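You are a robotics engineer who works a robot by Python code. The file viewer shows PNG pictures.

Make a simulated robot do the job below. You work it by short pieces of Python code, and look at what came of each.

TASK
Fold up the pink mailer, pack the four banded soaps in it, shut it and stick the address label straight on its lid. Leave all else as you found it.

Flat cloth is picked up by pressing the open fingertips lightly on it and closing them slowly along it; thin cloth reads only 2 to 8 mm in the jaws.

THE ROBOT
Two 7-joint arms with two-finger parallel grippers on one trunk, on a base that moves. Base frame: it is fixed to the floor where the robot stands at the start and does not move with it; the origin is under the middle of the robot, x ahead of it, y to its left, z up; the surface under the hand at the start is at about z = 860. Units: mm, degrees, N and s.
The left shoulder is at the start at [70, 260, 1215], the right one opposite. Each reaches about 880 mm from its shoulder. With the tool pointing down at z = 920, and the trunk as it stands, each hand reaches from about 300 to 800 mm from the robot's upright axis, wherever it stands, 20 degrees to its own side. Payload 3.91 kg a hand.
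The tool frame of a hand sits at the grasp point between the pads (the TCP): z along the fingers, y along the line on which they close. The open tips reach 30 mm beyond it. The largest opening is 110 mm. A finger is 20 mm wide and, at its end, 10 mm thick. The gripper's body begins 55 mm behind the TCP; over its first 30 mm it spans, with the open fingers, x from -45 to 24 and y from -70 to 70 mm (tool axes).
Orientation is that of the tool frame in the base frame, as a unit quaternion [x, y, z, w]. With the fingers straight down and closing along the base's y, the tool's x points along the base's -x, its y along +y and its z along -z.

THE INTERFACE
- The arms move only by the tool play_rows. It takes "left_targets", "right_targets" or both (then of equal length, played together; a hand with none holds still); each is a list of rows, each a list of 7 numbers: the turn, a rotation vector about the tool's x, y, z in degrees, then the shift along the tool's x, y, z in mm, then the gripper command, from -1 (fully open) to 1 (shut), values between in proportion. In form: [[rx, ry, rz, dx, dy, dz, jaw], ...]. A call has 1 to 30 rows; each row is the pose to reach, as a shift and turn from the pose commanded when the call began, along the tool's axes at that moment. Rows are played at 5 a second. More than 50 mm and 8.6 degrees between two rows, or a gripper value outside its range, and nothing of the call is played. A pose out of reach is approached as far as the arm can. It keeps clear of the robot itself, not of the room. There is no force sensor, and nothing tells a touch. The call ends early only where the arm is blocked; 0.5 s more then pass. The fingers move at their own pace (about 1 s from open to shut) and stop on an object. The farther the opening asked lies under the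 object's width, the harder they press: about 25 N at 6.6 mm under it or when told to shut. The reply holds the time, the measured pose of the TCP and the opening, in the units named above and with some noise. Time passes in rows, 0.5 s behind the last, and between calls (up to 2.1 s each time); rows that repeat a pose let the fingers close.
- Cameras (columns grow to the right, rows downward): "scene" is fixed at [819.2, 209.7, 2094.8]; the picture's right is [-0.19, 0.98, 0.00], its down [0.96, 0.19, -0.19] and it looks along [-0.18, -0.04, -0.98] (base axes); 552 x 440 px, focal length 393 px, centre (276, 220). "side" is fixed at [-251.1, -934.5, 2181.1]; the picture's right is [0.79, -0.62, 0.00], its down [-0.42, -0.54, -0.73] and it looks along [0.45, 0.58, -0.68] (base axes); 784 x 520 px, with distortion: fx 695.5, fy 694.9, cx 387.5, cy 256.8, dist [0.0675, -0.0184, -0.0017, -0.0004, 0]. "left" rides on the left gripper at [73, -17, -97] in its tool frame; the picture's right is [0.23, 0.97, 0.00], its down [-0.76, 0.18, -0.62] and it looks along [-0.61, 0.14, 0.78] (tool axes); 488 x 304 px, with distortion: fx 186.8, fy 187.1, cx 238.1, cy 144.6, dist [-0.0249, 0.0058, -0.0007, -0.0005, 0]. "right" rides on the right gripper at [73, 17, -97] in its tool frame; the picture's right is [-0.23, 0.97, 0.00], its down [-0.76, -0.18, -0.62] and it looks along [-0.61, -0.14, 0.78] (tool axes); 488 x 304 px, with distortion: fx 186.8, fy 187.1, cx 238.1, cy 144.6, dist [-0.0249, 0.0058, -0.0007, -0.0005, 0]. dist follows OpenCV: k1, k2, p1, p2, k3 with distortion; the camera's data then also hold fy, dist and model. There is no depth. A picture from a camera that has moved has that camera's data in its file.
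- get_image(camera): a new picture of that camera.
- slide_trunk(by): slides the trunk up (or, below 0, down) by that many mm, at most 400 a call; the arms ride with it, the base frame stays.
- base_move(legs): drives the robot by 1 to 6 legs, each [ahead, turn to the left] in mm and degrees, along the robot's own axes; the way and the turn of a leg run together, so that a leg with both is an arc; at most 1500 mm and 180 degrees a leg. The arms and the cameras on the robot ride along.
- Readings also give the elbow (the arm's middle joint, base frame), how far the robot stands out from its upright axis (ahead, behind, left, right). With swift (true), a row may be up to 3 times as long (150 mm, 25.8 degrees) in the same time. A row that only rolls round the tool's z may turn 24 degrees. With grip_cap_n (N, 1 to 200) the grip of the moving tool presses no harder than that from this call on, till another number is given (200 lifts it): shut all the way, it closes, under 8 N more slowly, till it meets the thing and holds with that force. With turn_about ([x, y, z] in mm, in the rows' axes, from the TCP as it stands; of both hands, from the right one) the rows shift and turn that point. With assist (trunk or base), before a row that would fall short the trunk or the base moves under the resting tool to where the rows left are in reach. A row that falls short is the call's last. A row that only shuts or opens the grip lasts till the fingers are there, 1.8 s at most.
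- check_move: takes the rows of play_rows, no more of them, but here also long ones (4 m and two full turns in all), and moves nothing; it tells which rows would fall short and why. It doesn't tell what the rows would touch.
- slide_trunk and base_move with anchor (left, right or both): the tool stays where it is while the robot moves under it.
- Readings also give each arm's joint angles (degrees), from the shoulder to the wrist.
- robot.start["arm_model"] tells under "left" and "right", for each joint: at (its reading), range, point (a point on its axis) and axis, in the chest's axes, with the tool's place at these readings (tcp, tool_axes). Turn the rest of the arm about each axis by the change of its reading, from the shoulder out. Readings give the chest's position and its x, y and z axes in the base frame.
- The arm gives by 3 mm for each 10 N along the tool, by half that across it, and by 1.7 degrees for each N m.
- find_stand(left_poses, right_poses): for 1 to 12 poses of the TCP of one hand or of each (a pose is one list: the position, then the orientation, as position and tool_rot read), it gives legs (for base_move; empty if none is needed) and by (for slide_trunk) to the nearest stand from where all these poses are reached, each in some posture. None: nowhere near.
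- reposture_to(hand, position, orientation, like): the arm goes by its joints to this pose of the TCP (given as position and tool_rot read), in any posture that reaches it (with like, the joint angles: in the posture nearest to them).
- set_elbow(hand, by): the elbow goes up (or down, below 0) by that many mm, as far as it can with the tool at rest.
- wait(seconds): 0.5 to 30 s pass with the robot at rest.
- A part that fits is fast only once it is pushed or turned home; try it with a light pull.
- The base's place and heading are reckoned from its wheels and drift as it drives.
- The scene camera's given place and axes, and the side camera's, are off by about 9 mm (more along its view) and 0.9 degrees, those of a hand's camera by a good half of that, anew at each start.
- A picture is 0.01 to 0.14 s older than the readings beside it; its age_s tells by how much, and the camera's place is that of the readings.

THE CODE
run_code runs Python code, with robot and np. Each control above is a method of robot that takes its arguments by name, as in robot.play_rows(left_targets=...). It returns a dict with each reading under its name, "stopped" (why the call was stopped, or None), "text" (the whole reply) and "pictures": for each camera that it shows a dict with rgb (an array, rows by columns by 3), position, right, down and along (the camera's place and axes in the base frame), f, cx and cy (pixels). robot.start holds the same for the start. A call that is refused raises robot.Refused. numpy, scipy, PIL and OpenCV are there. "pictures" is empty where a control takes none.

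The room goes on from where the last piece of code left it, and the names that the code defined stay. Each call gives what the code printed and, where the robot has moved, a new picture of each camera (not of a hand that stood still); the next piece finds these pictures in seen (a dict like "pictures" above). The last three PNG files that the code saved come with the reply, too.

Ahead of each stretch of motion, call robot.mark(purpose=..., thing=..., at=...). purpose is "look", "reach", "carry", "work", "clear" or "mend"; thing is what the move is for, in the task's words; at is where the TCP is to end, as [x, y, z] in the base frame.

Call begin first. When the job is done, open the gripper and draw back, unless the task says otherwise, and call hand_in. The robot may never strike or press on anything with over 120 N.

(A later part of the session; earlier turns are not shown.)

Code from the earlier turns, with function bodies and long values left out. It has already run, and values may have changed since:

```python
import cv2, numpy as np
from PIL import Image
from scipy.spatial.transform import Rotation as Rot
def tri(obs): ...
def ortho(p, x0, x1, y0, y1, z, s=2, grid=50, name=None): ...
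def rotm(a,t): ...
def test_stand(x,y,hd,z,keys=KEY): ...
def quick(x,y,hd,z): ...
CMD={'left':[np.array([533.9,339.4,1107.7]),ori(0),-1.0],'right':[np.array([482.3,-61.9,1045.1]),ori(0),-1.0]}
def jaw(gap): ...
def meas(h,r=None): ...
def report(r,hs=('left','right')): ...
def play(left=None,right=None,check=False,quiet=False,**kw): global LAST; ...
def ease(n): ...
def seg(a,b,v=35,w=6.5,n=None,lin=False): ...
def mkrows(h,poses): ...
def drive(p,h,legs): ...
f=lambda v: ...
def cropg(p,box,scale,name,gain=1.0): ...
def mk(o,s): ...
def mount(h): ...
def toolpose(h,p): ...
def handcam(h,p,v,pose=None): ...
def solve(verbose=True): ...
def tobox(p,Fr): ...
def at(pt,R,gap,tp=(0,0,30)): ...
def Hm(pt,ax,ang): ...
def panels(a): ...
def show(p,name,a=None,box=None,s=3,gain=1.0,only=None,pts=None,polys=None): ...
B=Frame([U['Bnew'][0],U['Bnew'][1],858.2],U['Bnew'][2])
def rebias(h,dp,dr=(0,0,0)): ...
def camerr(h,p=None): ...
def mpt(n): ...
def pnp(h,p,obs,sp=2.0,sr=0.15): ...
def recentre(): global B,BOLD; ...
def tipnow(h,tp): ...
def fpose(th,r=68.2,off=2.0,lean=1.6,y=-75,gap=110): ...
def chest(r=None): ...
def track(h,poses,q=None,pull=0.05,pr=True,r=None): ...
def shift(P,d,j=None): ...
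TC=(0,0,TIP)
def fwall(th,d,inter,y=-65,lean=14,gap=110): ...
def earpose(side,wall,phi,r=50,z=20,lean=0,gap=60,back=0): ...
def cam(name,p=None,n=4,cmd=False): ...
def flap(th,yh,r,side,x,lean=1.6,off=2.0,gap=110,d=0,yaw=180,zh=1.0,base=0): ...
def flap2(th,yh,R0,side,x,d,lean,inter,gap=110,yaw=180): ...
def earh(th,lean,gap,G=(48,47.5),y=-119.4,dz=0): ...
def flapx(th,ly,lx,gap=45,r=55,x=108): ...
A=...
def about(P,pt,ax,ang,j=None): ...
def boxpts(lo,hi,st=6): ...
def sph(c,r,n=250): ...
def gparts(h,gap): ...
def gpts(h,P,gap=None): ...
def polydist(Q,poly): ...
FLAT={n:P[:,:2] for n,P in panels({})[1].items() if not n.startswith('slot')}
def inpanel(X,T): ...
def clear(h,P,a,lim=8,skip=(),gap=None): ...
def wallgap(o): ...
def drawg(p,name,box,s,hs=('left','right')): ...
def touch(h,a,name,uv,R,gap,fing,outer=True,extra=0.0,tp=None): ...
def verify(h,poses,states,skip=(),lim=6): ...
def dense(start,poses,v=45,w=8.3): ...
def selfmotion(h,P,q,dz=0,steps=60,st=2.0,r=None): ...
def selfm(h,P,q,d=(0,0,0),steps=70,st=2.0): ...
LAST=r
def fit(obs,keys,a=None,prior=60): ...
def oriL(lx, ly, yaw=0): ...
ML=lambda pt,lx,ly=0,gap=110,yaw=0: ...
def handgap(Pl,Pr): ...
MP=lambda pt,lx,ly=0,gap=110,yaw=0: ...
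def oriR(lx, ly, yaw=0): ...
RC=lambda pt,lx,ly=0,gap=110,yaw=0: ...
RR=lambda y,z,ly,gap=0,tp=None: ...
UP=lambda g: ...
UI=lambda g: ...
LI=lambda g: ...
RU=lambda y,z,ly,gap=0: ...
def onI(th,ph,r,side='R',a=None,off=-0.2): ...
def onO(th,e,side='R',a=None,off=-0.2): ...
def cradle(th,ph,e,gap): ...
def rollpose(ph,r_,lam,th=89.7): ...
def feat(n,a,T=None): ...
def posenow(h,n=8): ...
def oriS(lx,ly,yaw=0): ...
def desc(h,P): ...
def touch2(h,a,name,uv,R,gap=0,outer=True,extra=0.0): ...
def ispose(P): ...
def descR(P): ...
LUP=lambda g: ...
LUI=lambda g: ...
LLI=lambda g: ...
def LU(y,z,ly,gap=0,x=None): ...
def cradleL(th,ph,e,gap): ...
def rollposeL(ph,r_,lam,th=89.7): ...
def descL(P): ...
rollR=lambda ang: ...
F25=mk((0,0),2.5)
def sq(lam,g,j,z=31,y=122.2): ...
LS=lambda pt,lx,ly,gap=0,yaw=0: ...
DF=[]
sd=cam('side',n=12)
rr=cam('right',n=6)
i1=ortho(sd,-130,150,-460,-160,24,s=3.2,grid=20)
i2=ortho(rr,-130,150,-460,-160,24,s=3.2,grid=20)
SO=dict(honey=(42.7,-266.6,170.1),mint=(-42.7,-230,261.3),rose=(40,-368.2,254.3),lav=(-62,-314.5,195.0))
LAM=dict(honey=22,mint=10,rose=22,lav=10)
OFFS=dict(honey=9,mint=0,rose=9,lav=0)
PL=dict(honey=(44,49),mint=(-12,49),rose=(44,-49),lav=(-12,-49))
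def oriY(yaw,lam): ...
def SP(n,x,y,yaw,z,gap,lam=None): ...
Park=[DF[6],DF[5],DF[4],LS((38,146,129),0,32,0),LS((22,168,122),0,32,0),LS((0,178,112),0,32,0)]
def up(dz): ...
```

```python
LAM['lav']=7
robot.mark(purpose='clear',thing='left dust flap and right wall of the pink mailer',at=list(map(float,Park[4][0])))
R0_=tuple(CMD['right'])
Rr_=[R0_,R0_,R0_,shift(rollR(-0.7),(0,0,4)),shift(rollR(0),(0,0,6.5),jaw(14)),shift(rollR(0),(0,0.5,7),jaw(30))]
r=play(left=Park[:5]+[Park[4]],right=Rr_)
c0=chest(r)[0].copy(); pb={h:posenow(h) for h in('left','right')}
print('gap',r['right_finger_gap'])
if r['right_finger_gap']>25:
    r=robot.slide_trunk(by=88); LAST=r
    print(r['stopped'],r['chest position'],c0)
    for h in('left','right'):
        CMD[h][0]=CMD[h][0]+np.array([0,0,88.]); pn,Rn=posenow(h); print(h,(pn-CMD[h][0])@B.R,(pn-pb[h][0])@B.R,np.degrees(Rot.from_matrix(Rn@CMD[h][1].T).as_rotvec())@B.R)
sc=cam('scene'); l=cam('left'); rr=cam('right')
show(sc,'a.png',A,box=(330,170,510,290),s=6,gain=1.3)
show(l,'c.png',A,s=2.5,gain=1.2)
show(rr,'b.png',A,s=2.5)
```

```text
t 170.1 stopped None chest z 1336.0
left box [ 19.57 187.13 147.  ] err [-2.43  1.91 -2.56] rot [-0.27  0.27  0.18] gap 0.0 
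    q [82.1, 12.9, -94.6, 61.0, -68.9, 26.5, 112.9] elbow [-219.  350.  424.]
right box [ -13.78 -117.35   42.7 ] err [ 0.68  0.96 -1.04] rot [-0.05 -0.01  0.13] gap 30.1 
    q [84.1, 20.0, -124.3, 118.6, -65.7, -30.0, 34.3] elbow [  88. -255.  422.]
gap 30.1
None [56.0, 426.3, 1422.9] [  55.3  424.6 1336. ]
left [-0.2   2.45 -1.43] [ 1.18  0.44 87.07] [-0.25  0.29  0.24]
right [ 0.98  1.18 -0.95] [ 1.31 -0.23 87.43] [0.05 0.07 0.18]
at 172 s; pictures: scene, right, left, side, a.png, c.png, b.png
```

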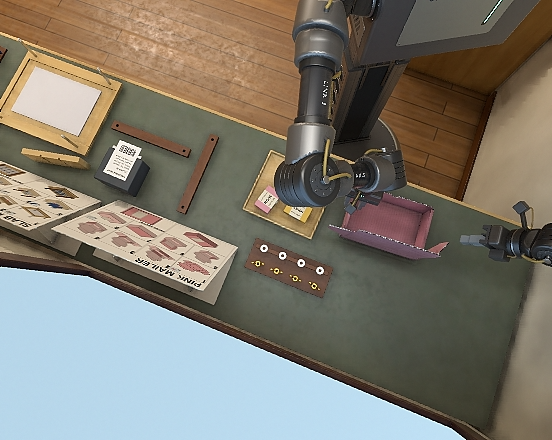

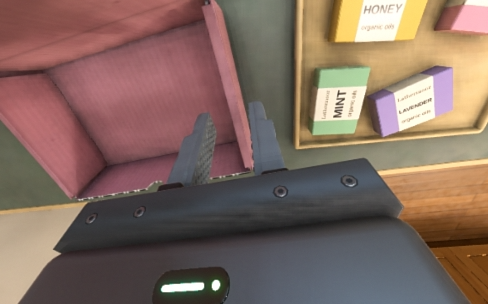

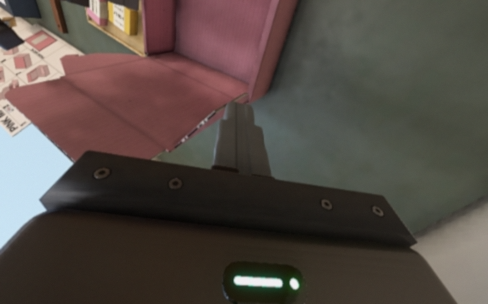

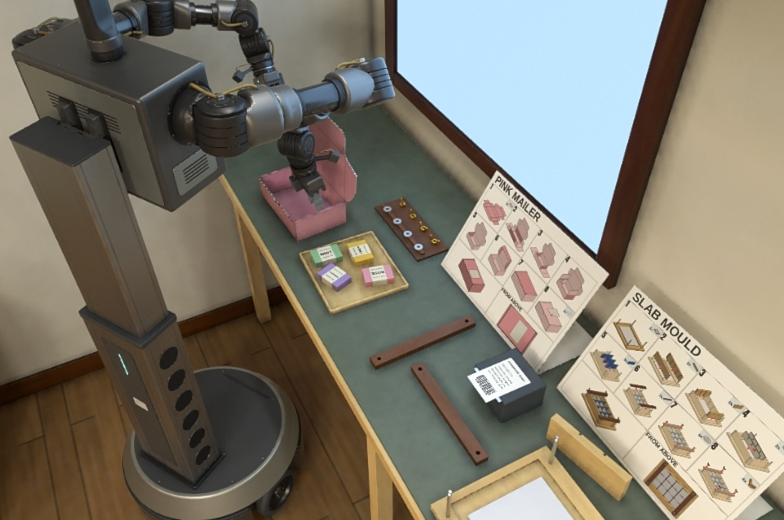

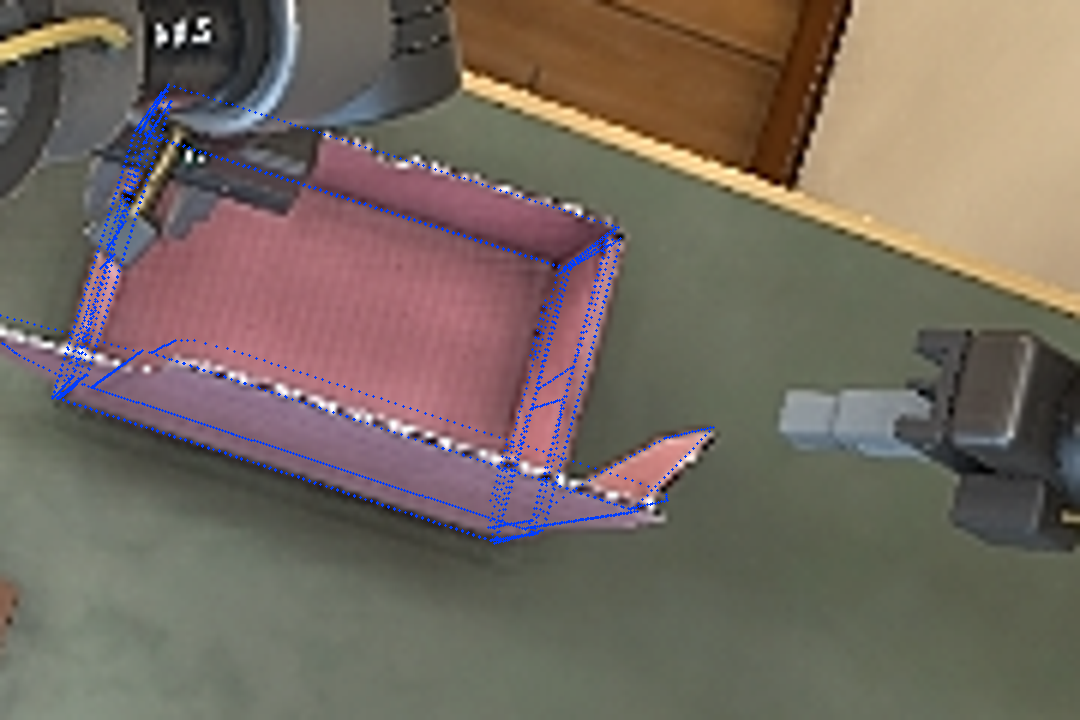

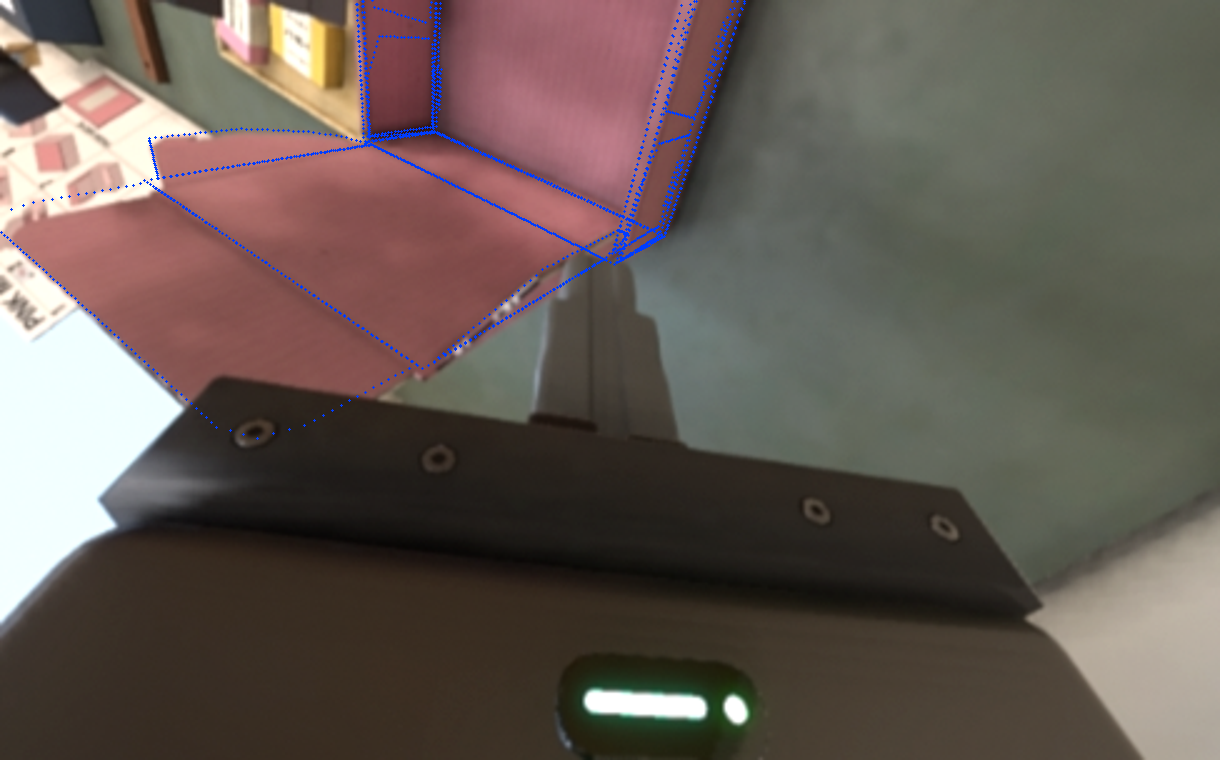

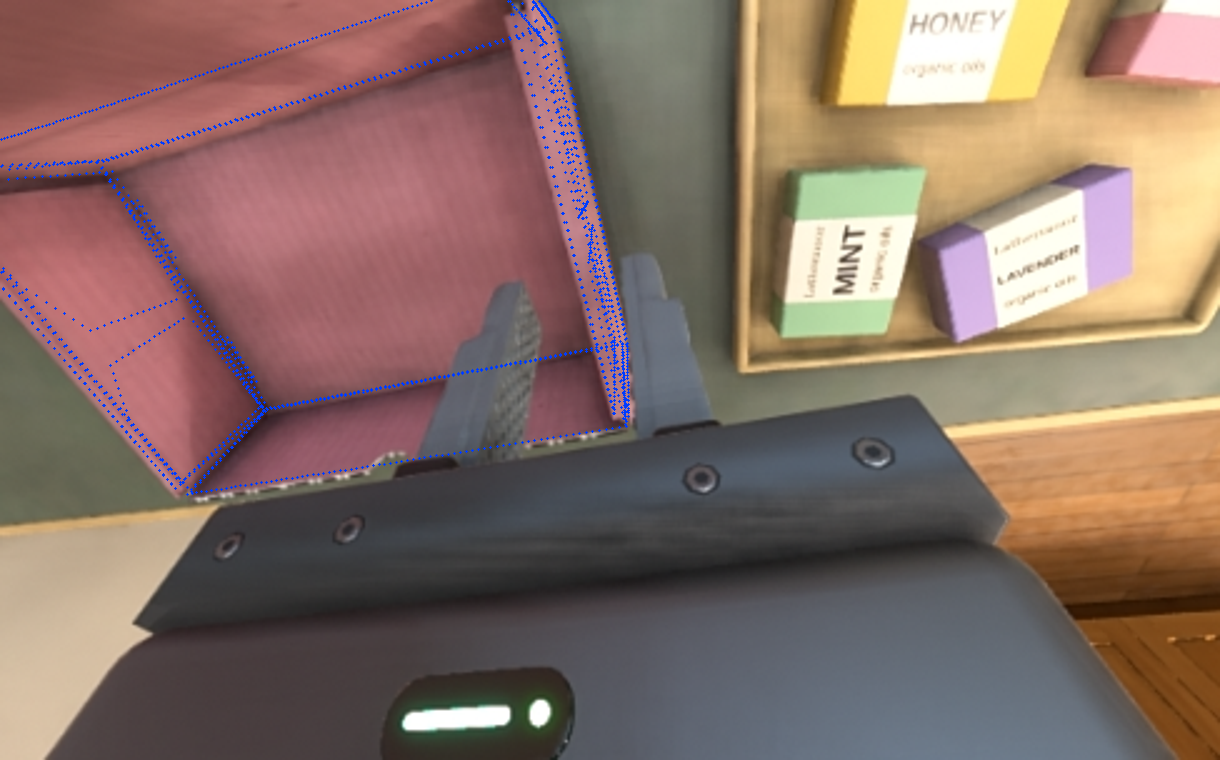

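```python
A.update(back=85.5,dL=60,front=83.5)
rr=cam('right',n=8); RV1=rr; sd=cam('side',n=10)
def soappoly(x,y,yaw,z=24,L=77,W=52):
    Rz=rotm([0,0,1],np.radians(yaw)); return [np.array([x,y,z])+Rz@np.array([a*W/2,b*L/2,0]) for a,b in[(1,1),(1,-1),(-1,-1),(-1,1)]]
show(rr,'a.png',None,box=(280,0,488,160),s=5.5,polys=[soappoly(*SO[n]) for n in SO])
Z=mk((280,0),5.5); Zs=mk((295,225),9)
print(tri([(rr,np.array(F25(741,370))),(sd,np.array(Zs(42,258)))]))
print(tri([(rr,np.array(F25(1205,327))),(sd,np.array(Zs(325,785)))]))
Image.fromarray(ortho(rr,-130,60,-400,-170,12,s=4,grid=10)).save('b.png')
```

```text
(array([-100.42, -180.31,   12.14]), [np.float64(0.2852838698151063), np.float64(0.28528386981525516)])
(array([-123.88, -416.92,   10.99]), [np.float64(0.3495627332386733), np.float64(0.3495627332386678)])
at 172 s; pictures: a.png, b.png
```

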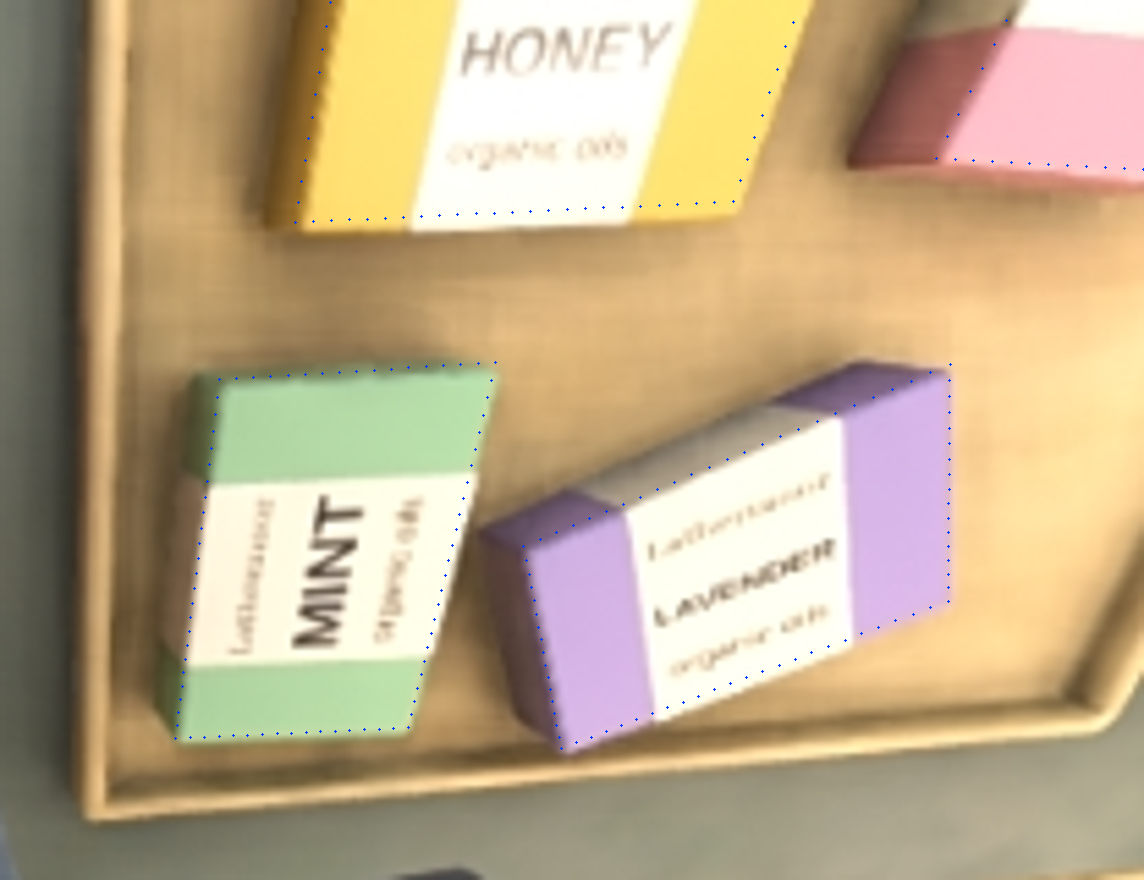

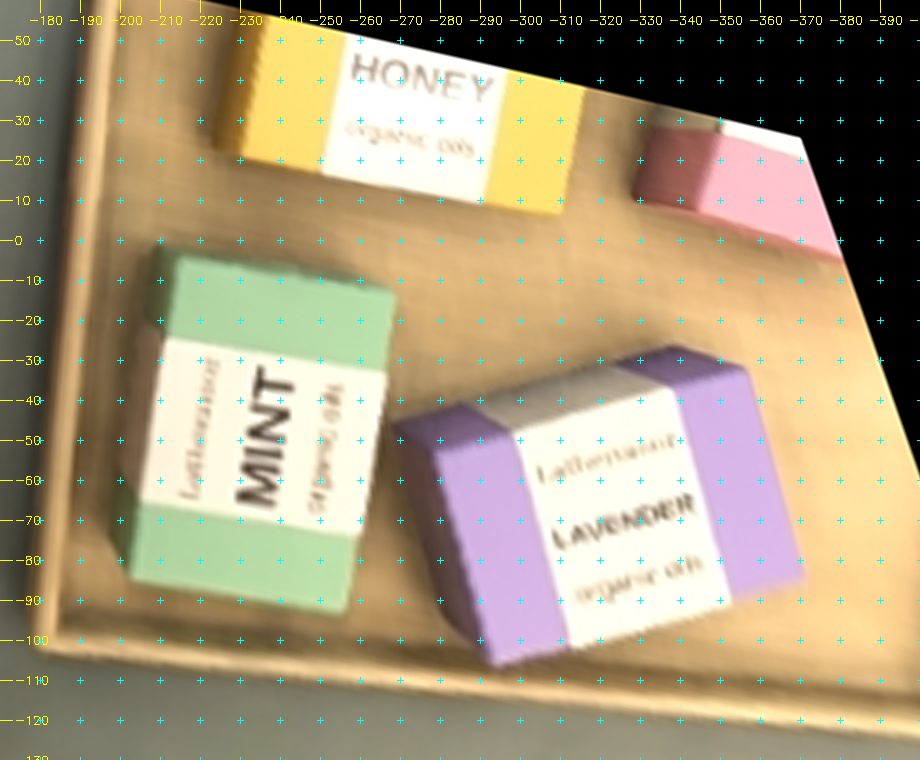

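```python
from scipy.interpolate import PchipInterpolator, CubicSpline
def flow(start,keys,v=42,w=7.8,e0=0.45,e1=0.35):
    """a smooth path through the key poses, with eased ends"""
    K=[tuple(start)]+list(keys); R0=K[0][1]
    P=np.array([k[0] for k in K]); J=np.array([k[2] for k in K])
    rv=[np.zeros(3)]
    for k in K[1:]:
        x=Rot.from_matrix(k[1]@R0.T).as_rotvec(); m=np.linalg.norm(x)
        if m>1:
            x2=x*(m-2*np.pi)/m
            if np.linalg.norm(x2-rv[-1])<np.linalg.norm(x-rv[-1]): x=x2
        rv.append(x)
    rv=np.array(rv)
    d=[max(np.linalg.norm(P[i+1]-P[i])/v,np.degrees(Rot.from_matrix(K[i+1][1]@K[i][1].T).magnitude())/w,1e-3) for i in range(len(K)-1)]
    t=np.r_[0,np.cumsum(d)]; f=PchipInterpolator(t,np.c_[P,rv,J])
    for n in range(max(2,int(np.ceil(t[-1]))),200):
        sp=np.ones(n); sp[0]=e0; sp[-1]=e1
        if n>3: sp[1]=min(1,e0+0.4); sp[-2]=min(1,e1+0.35)
        s=np.cumsum(sp)/sp.sum()*t[-1]; X=f(s)
        out=[(x[:3],Rot.from_rotvec(x[3:6]).as_matrix()@R0,float(np.clip(x[6],-1,1))) for x in X]
        al=[K[0]]+out
        if all(np.linalg.norm(b[0]-a[0])<=min(49,v*1.15) and np.degrees(Rot.from_matrix(b[1]@a[1].T).magnitude())<=min(8.5,w*1.09) for a,b in zip(al,al[1:])): return out
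def worst(h,Ps,a,lim=10,skip=()):
    w={}
    for P in Ps:
        for s in clear(h,P,a,lim=lim,skip=skip):
            k,d=s.split(':'); w[k]=min(w.get(k,99),int(d))
    return w
SO['honey']=(41.8,-266.8,170.1); SO['lav']=(-62.5,-314.5,195.0)
rebias('right',(1,1.1,-0.9))
g=SP('honey',*SO['honey'],11,96)
keys=[at((-3,-165,97),oriY(177,14),52,TC),at((18,-228,80),oriY(173,20),86,TC),shift(g,(-2,3,34)),g]
Ps=flow(CMD['right'],keys); print(len(Ps),worst('right',Ps,A,15))
robot.mark(purpose='reach',thing='honey soap',at=list(map(float,g[0])))
r=play(right=Ps+[(g[0],g[1],jaw(68))])
rr=cam('right'); show(rr,'b.png',None,s=2.5,polys=[soappoly(*SO[n]) for n in SO]); camerr('right')
```

```text
6 {}
t 174.8 stopped None chest z 1422.0
left box [ 21.47 186.49 235.3 ] err [-0.53  1.26 -2.26] rot [-0.24  0.28  0.19] gap 0.0 
    q [82.9, 13.0, -96.0, 61.7, -67.8, 27.5, 114.0] elbow [-215.  351.  515.]
right box [  20.   -263.29   42.9 ] err [-0.94 -0.13  1.77] rot [ 0.26 -0.06  0.16] gap 77.5 
    q [66.5, 40.3, -124.8, 114.3, -56.9, -56.7, 20.1] elbow [  68. -403.  425.]
right camerr [-0.62  1.08  1.86] [ 0.15 -0.03  0.21]
at 175 s; pictures: scene, right, side, b.png
```

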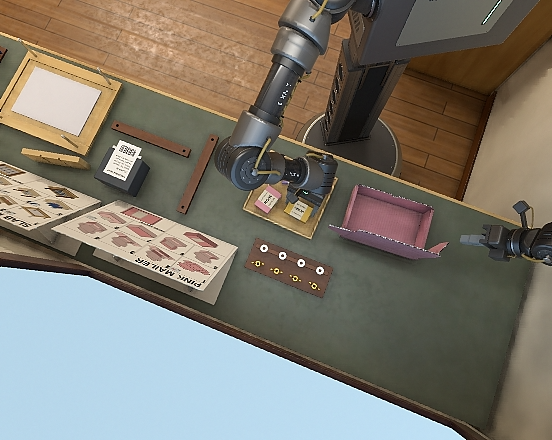

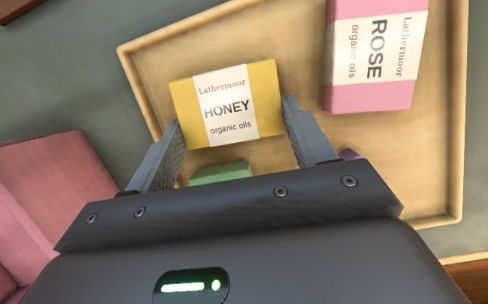

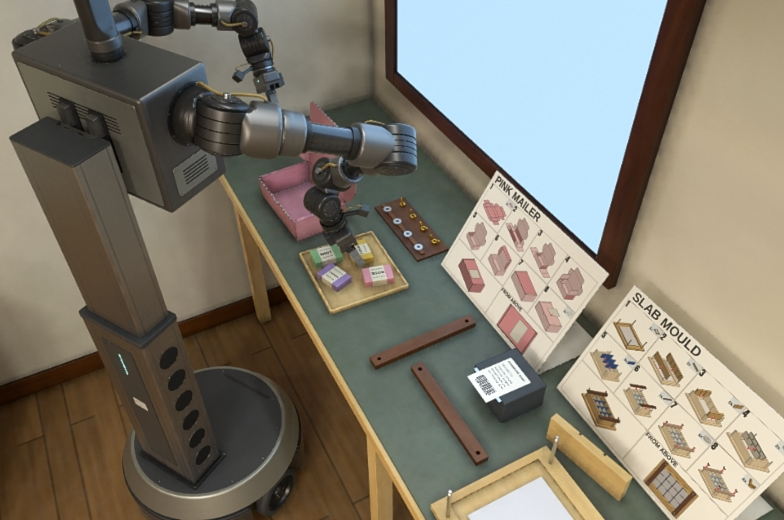

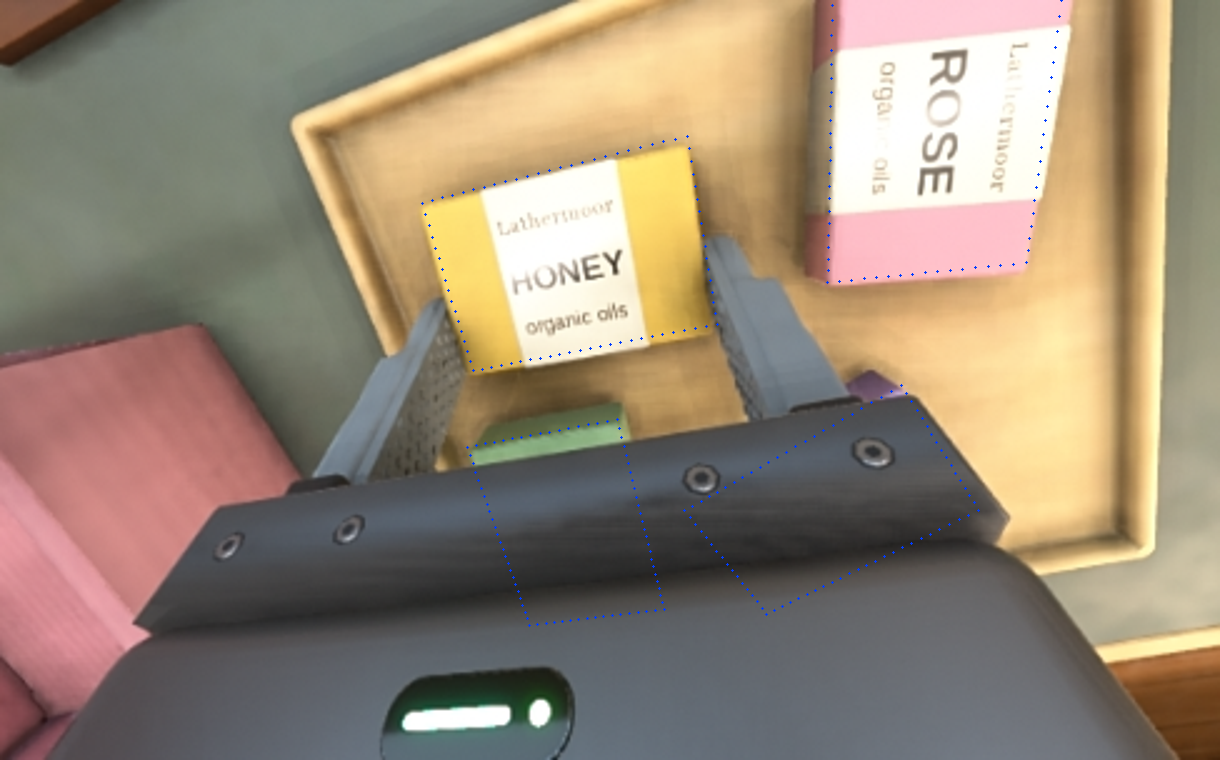

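```python
SO['rose']=(39.5,-370,254.3)
def soappts(n,P,g):
    """the held soap's corners when the hand, which gripped it at pose g, is at P"""
    X=np.array([B.w(q) for z in(2.5,24) for q in soappoly(*SO[n],z=z)]); return B.l((X-g[0])@g[1]@P[1].T+P[0])
def carry(n,g,zp,j=68):
    x,y,yaw=SO[n]; px,py=PL[n]; back=px>20
    ky=lambda f:yaw+(180-yaw)*f
    xm=min(px,18)
    keys=[shift(g,(0,0,22),jaw(j)),SP(n,x+(xm-x)*0.35,y+(-165-y)*0.3,ky(0.2),78,j),SP(n,xm,-150,ky(0.62),104,j)]
    if py>0: keys+=[SP(n,xm,-55,ky(0.92),102,j),SP(n,px-(10 if back else 0),py-14,180,66,j)]
    else: keys+=[SP(n,xm,py-12,ky(0.98),97,j),SP(n,px-(9 if back else 0),py-1,180,62,j)]
    keys+=[SP(n,px-(1.5 if back else 0),py,180,30,j),SP(n,px,py,180,zp,j)]
    return flow(CMD['right'],keys,e1=0.25)
def soapgap(n,Ps,g):
    T=panels(A)[0]; best={}
    for P in dense(CMD['right'],Ps,v=8,w=2):
        C=soappts(n,P,g); X=np.concatenate([np.linspace(C[i],C[j],14) for i,j in[(0,1),(1,2),(2,3),(3,0),(4,5),(5,6),(6,7),(7,4)]])
        for k in('front','back','lid','oR','sR','iR','sL','iL','dR','dL'):
            Q=inpanel(X,T[k]); d=np.hypot(np.maximum(polydist(Q[:,:2],FLAT[k]),0),np.maximum(np.abs(Q[:,2]-0.3)-1.2,0)).min(); best[k]=min(best.get(k,99),round(d))
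    return {k:v for k,v in best.items() if v<20}
Ps=carry('honey',g,11.5); print(len(Ps),worst('right',[(p,R,jaw(77)) for p,R,_ in Ps],A,15),soapgap('honey',Ps,g))
o=track('right',Ps)
```

```text
12 {'f-/iL': 10, 'f-/sL': 12, 'body/sL': 13, 'body/iL': 14, 'f+/base': 6, 'f-/base': 6, 'c-/sL': 12, 'c-/iL': 12} {'back': 6, 'sR': 19}
right maxerr 0.0 min margin [ 86.  19.  16.  18.   6.  59. 116.] end q [  71.   -4. -122.   73.  -63.  -31.   20.] elbow [  10. -124.  427.] max elbow y -119
at 175 s; pictures: none, as the robot has not moved
```

```python
robot.mark(purpose='carry',thing='honey soap',at=list(map(float,Ps[-1][0])))
r=play(right=Ps+[Ps[-1],(Ps[-1][0],Ps[-1][1],jaw(85))])
rr=cam('right'); l=cam('left'); pol=[soappoly(*PL['honey'],180)]
show(rr,'b.png',A,s=2.5,polys=pol,only=['base','front']); show(l,'c.png',A,s=2.5,polys=pol,only=['base']); camerr('right')
```

```text
t 178.1 stopped None chest z 1422.5
left box [ 21.23 186.76 235.2 ] err [-0.77  1.53 -2.36] rot [-0.24  0.28  0.19] gap 0.0 
    q [82.8, 13.0, -96.0, 61.6, -67.7, 27.5, 113.9] elbow [-215.  351.  515.]
right box [21.39 50.38 40.1 ] err [-1.44  1.38 -1.53] rot [ 0.21 -0.06  0.23] gap 85.5 
    q [72.4, -4.7, -124.8, 73.8, -61.5, -29.1, 21.6] elbow [   6. -116.  436.]
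right camerr [-0.78  0.94 -0.69] [ 0.13 -0.09  0.2 ]
at 178 s; pictures: scene, right, side, b.png, c.png
```

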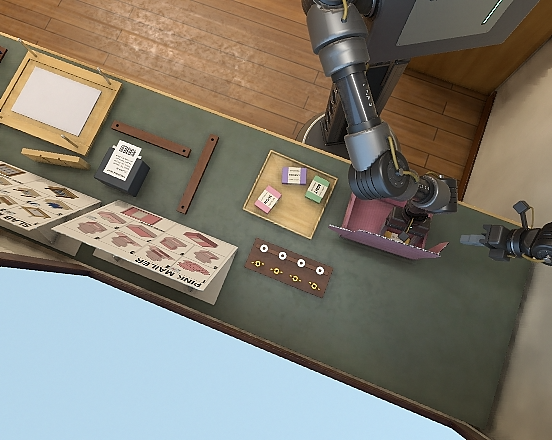

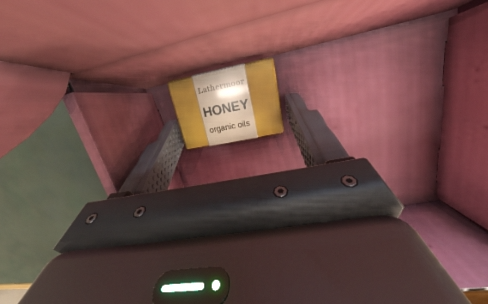

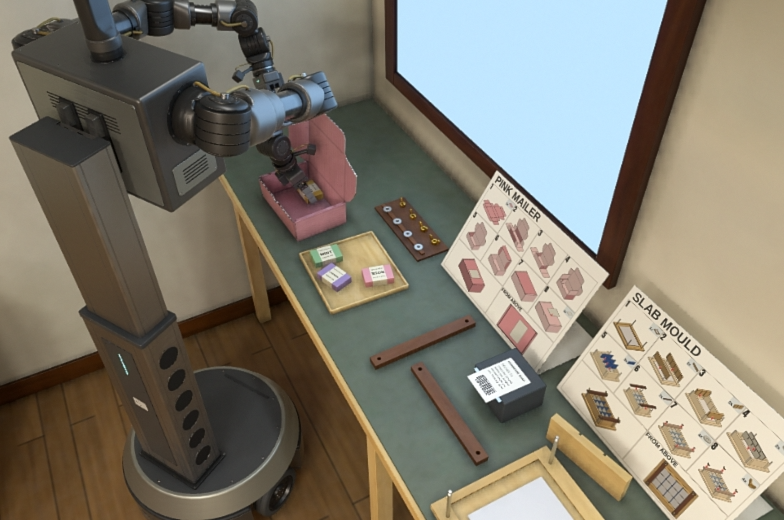

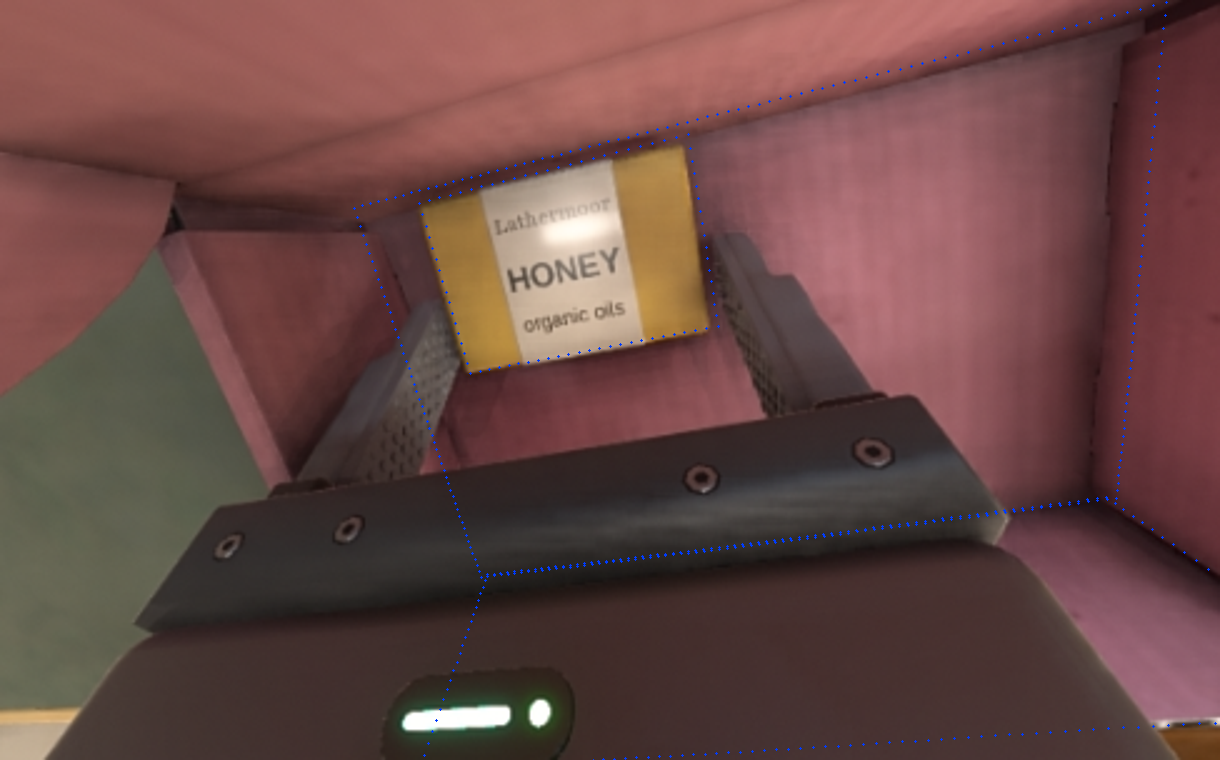

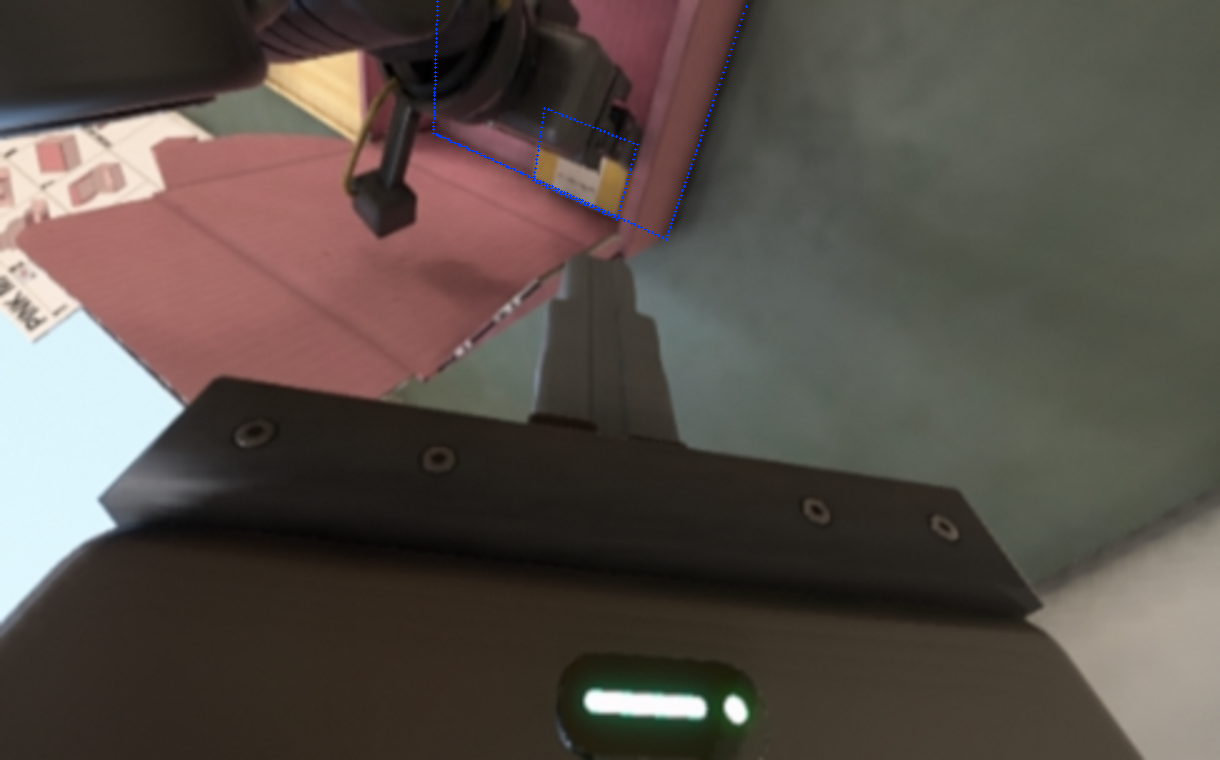

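```python
def fetch(prev,n,gap=94,z=11):
    px,py=PL[prev]; x,y,yaw=SO[n]; g=SP(n,x,y,yaw,z,gap); C=tuple(CMD['right']); back=px>20
    tp=B.l(C[0]+C[1]@np.array(TC)); gp=B.l(g[0]+g[1]@np.array(TC)); l0,l1=LAM[prev],LAM[n]
    ky=lambda f:180+(yaw-180)*f; kl=lambda f:l0+(l1-l0)*f
    keys=[shift(C,(-3 if back else 0,0,20))]
    xm=min(tp[0]-12,5) if back else tp[0]-3
    if py>0: keys+=[at((xm+(6 if back else 2),25,62),oriY(ky(0.02),kl(0.05)),86,TC),at((xm-8,-55,94),oriY(ky(0.2),kl(0.3)),88,TC)]
    else: keys+=[at((xm+(6 if back else 2),-50,62),oriY(ky(0.0),kl(0.05)),85,TC),at((xm-4,-62,91),oriY(ky(0.08),kl(0.25)),87,TC)]
    keys+=[at((xm*0.5+min(gp[0],0)*0.5-5,-150,95),oriY(ky(0.55),kl(0.65)),gap,TC)]
    if y<-280: keys+=[at((gp[0]*0.8,y+60,74),oriY(ky(0.85),kl(0.9)),gap,TC)]
    else: keys+=[at((gp[0]*0.9,y+22,82),oriY(ky(0.85),kl(0.9)),gap,TC)]
    keys+=[shift(g,(0,3,30)),g]
    return flow(C,keys),g
Ps,g=fetch('honey','mint',92); print(len(Ps),worst('right',dense(CMD['right'],Ps,v=10,w=2),A,14)); o=track('right',Ps)
for P in Ps: print(desc('right',P))
```

```text
16 {'f-/eBL': 12, 'f-/sL': 8, 'f-/iL': 6}
right maxerr 0.0 min margin [89. 19. 25. 14. 11. 71. 77.] end q [  57.   52. -110.  118.  -41.  -38.  -95.] elbow [  39. -482.  415.] max elbow y -122
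tipc [32.7 49.1 28.6] z-axis [ 0.37  0.   -0.93] y-axis [-0. -1. -0.] gap 85
tipc [18.2 36.1 52.9] z-axis [ 0.37  0.01 -0.93] y-axis [ 0.01 -1.   -0.  ] gap 86
tipc [ 5.9  8.2 72.7] z-axis [ 0.36  0.02 -0.93] y-axis [ 0.07 -1.    0.  ] gap 86
tipc [  0.7 -28.1  88.5] z-axis [ 0.33  0.06 -0.94] y-axis [ 0.18 -0.98  0.  ] gap 87
tipc [ -4.  -60.1  94.1] z-axis [ 0.3   0.09 -0.95] y-axis [ 0.3  -0.95 -0.  ] gap 88
tipc [ -9.3 -86.   94.6] z-axis [ 0.27  0.12 -0.96] y-axis [ 0.41 -0.91 -0.  ] gap 89
tipc [ -14.5 -109.6   94.9] z-axis [ 0.24  0.14 -0.96] y-axis [ 0.52 -0.86 -0.  ] gap 91
tipc [ -19.4 -131.2   95. ] z-axis [ 0.2   0.16 -0.97] y-axis [ 0.62 -0.79  0.  ] gap 92
tipc [ -24.1 -151.    95. ] z-axis [ 0.17  0.17 -0.97] y-axis [ 0.71 -0.71 -0.  ] gap 92
tipc [ -28.7 -169.4   93.7] z-axis [ 0.14  0.18 -0.97] y-axis [ 0.79 -0.62 -0.  ] gap 92
tipc [ -33.1 -186.4   90.3] z-axis [ 0.11  0.18 -0.98] y-axis [ 0.86 -0.52 -0.  ] gap 92
tipc [ -36.9 -201.6   85.1] z-axis [ 0.08  0.18 -0.98] y-axis [ 0.91 -0.41  0.  ] gap 92
tipc [ -40.1 -214.7   74.9] z-axis [ 0.05  0.18 -0.98] y-axis [ 0.96 -0.29  0.  ] gap 92
tipc [ -42.5 -225.4   48.3] z-axis [ 0.03  0.17 -0.98] y-axis [ 0.99 -0.16  0.  ] gap 92
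tipc [ -42.7 -229.1   25.2] z-axis [ 0.03  0.17 -0.98] y-axis [ 0.99 -0.15 -0.  ] gap 92
tipc [ -42.7 -230.    11. ] z-axis [ 0.03  0.17 -0.98] y-axis [ 0.99 -0.15 -0.  ] gap 92
at 178 s; pictures: none, as the robot has not moved
```

```python
robot.mark(purpose='reach',thing='mint soap',at=list(map(float,g[0])))
r=play(right=Ps+[(g[0],g[1],jaw(68))])
rr=cam('right'); show(rr,'b.png',None,s=2.5,polys=[soappoly(*SO[n]) for n in('mint','rose','lav')]); camerr('right')
PL['mint']=(-12,49.5)
Ps=carry('mint',g,11); print(len(Ps),worst('right',[(p,R,jaw(77)) for p,R,_ in dense(CMD['right'],Ps,v=10,w=2)],A,15),soapgap('mint',Ps,g)); o=track('right',Ps)
```

```text
t 182.4 stopped None chest z 1421.9
left box [ 21.38 186.47 235.3 ] err [-0.62  1.25 -2.26] rot [-0.24  0.28  0.19] gap 0.0 
    q [82.9, 13.0, -96.0, 61.7, -67.8, 27.5, 114.0] elbow [-215.  351.  515.]
right box [ -43.45 -234.54   42.5 ] err [ 0.1   1.04 -0.51] rot [0.24 0.03 0.37] gap 77.1 
    q [66.0, 48.8, -125.0, 117.8, -32.7, -37.0, -92.7] elbow [  56. -457.  442.]
right camerr [ 0.08  0.39 -0.19] [ 0.32 -0.03  0.32]
18 {'f-/sL': 12, 'f-/iL': 10, 'f+/base': 8, 'f-/base': 8} {'sR': 19}
right maxerr 0.0 min margin [90. 22. 25. 16. 11. 75. 83.] end q [  70.   -1. -116.   76.  -64.  -23.   17.] elbow [  17. -138.  422.] max elbow y -137
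at 182 s; pictures: scene, right, side, b.png
```

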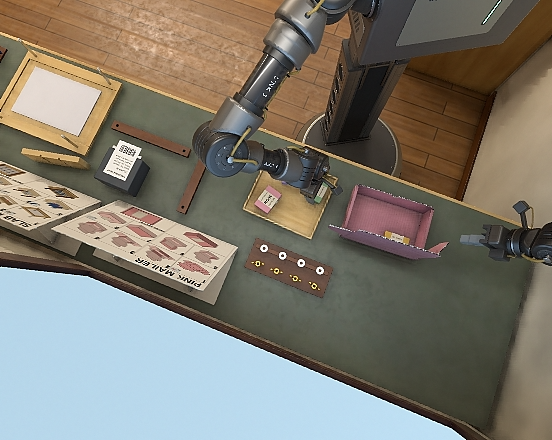

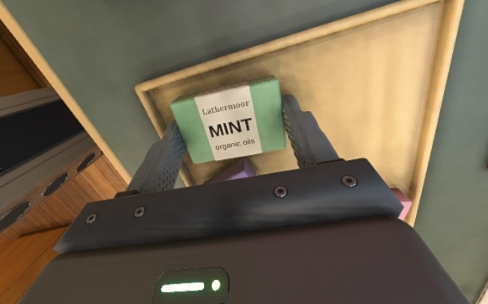

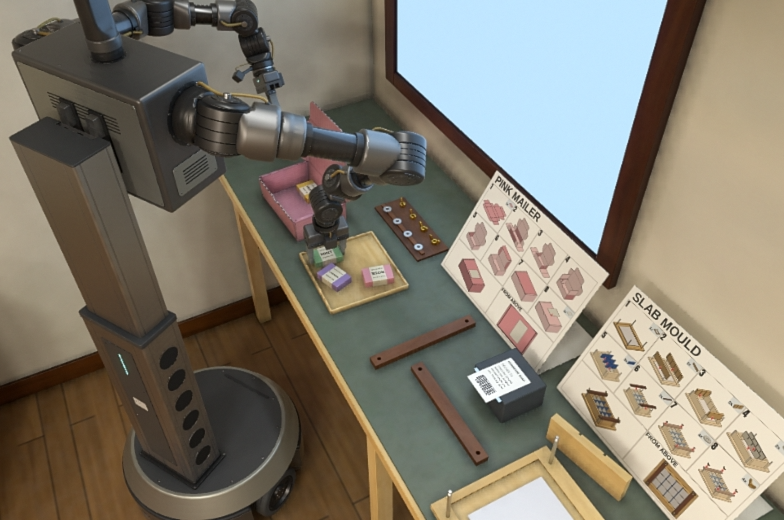

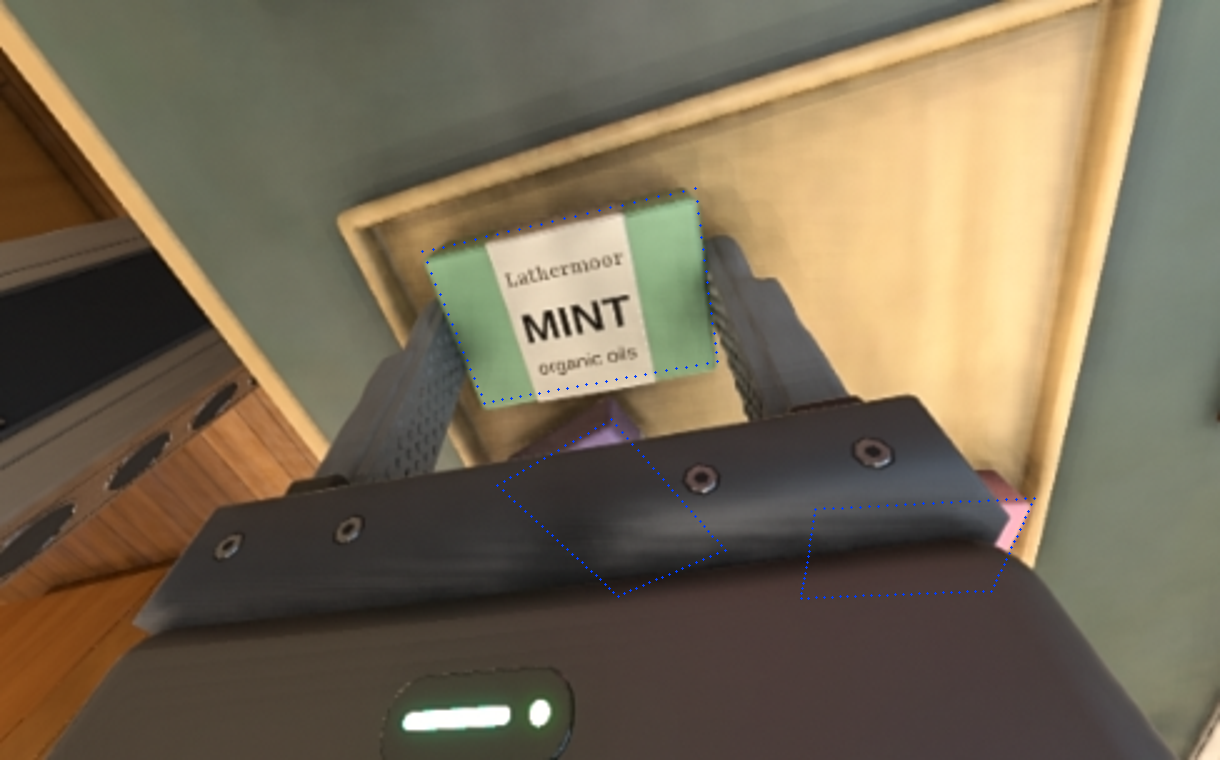

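```python
robot.mark(purpose='carry',thing='mint soap',at=list(map(float,Ps[-1][0])))
r=play(right=Ps+[Ps[-1],(Ps[-1][0],Ps[-1][1],jaw(85))])
rr=cam('right'); pol=[soappoly(*PL[n],180) for n in('honey','mint')]
show(rr,'b.png',A,s=2.5,polys=pol,only=['base','front']); camerr('right')
Ps,g=fetch('mint','rose',94); print(len(Ps),worst('right',dense(CMD['right'],Ps,v=10,w=2),A,14)); o=track('right',Ps)
for P in Ps: print(desc('right',P))
```

```text
t 186.7 stopped None chest z 1425.0
left box [ 21.23 186.76 235.3 ] err [-0.77  1.53 -2.26] rot [-0.24  0.28  0.19] gap 0.0 
    q [82.7, 13.0, -96.1, 61.5, -67.6, 27.4, 113.8] elbow [-218.  348.  517.]
right box [-17.91  50.58  44.7 ] err [-0.27  1.08  1.69] rot [ 0.22 -0.1   0.21] gap 85.5 
    q [72.0, -2.2, -119.7, 76.5, -61.1, -20.8, 18.8] elbow [  19. -132.  432.]
right camerr [-0.87  1.05  1.56] [ 0.22 -0.02  0.17]
15 {'f-/eFL': 11, 'f-/sL': 8, 'f-/iL': 6}
right maxerr 0.0 min margin [90. 22. 25. 15. 14. 66. 48.] end q [  49.   76. -111.  105.  -12.  -10. -124.] elbow [ -36. -613.  482.] max elbow y -134
tipc [-12.   49.5  30.2] z-axis [ 0.17 -0.   -0.98] y-axis [-0. -1. -0.] gap 85
tipc [-12.8  28.4  59.5] z-axis [ 0.18  0.   -0.98] y-axis [ 0.02 -1.    0.  ] gap 86
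tipc [-18.2  -8.3  81. ] z-axis [ 0.2   0.02 -0.98] y-axis [ 0.1  -0.99 -0.  ] gap 87
tipc [-23.3 -48.5  93.5] z-axis [ 0.22  0.05 -0.97] y-axis [ 0.23 -0.97 -0.  ] gap 88
tipc [-20.6 -79.4  94.3] z-axis [ 0.24  0.09 -0.97] y-axis [ 0.36 -0.93  0.  ] gap 89
tipc [ -17.8 -106.    94.6] z-axis [ 0.24  0.13 -0.96] y-axis [ 0.49 -0.87  0.  ] gap 92
tipc [ -14.6 -133.4   94.9] z-axis [ 0.24  0.18 -0.95] y-axis [ 0.6 -0.8 -0. ] gap 94
tipc [  -9.5 -166.3   94.7] z-axis [ 0.23  0.22 -0.95] y-axis [ 0.69 -0.72  0.  ] gap 94
tipc [   1.3 -205.    91.8] z-axis [ 0.21  0.25 -0.95] y-axis [ 0.76 -0.65  0.  ] gap 94
tipc [  14.5 -246.4   86.2] z-axis [ 0.2   0.28 -0.94] y-axis [ 0.82 -0.58  0.  ] gap 94
tipc [  25.8 -287.8   78.8] z-axis [ 0.17  0.3  -0.94] y-axis [ 0.87 -0.5  -0.  ] gap 94
tipc [  31.9 -329.    69. ] z-axis [ 0.14  0.33 -0.93] y-axis [ 0.92 -0.4  -0.  ] gap 94
tipc [  36.4 -369.9   49.8] z-axis [ 0.11  0.36 -0.93] y-axis [ 0.96 -0.28 -0.  ] gap 94
tipc [  37.2 -377.8   27.7] z-axis [ 0.1   0.36 -0.93] y-axis [ 0.96 -0.27 -0.  ] gap 94
tipc [  37.1 -378.7   11. ] z-axis [ 0.1   0.36 -0.93] y-axis [ 0.96 -0.27 -0.  ] gap 94
at 187 s; pictures: scene, right, side, b.png
```

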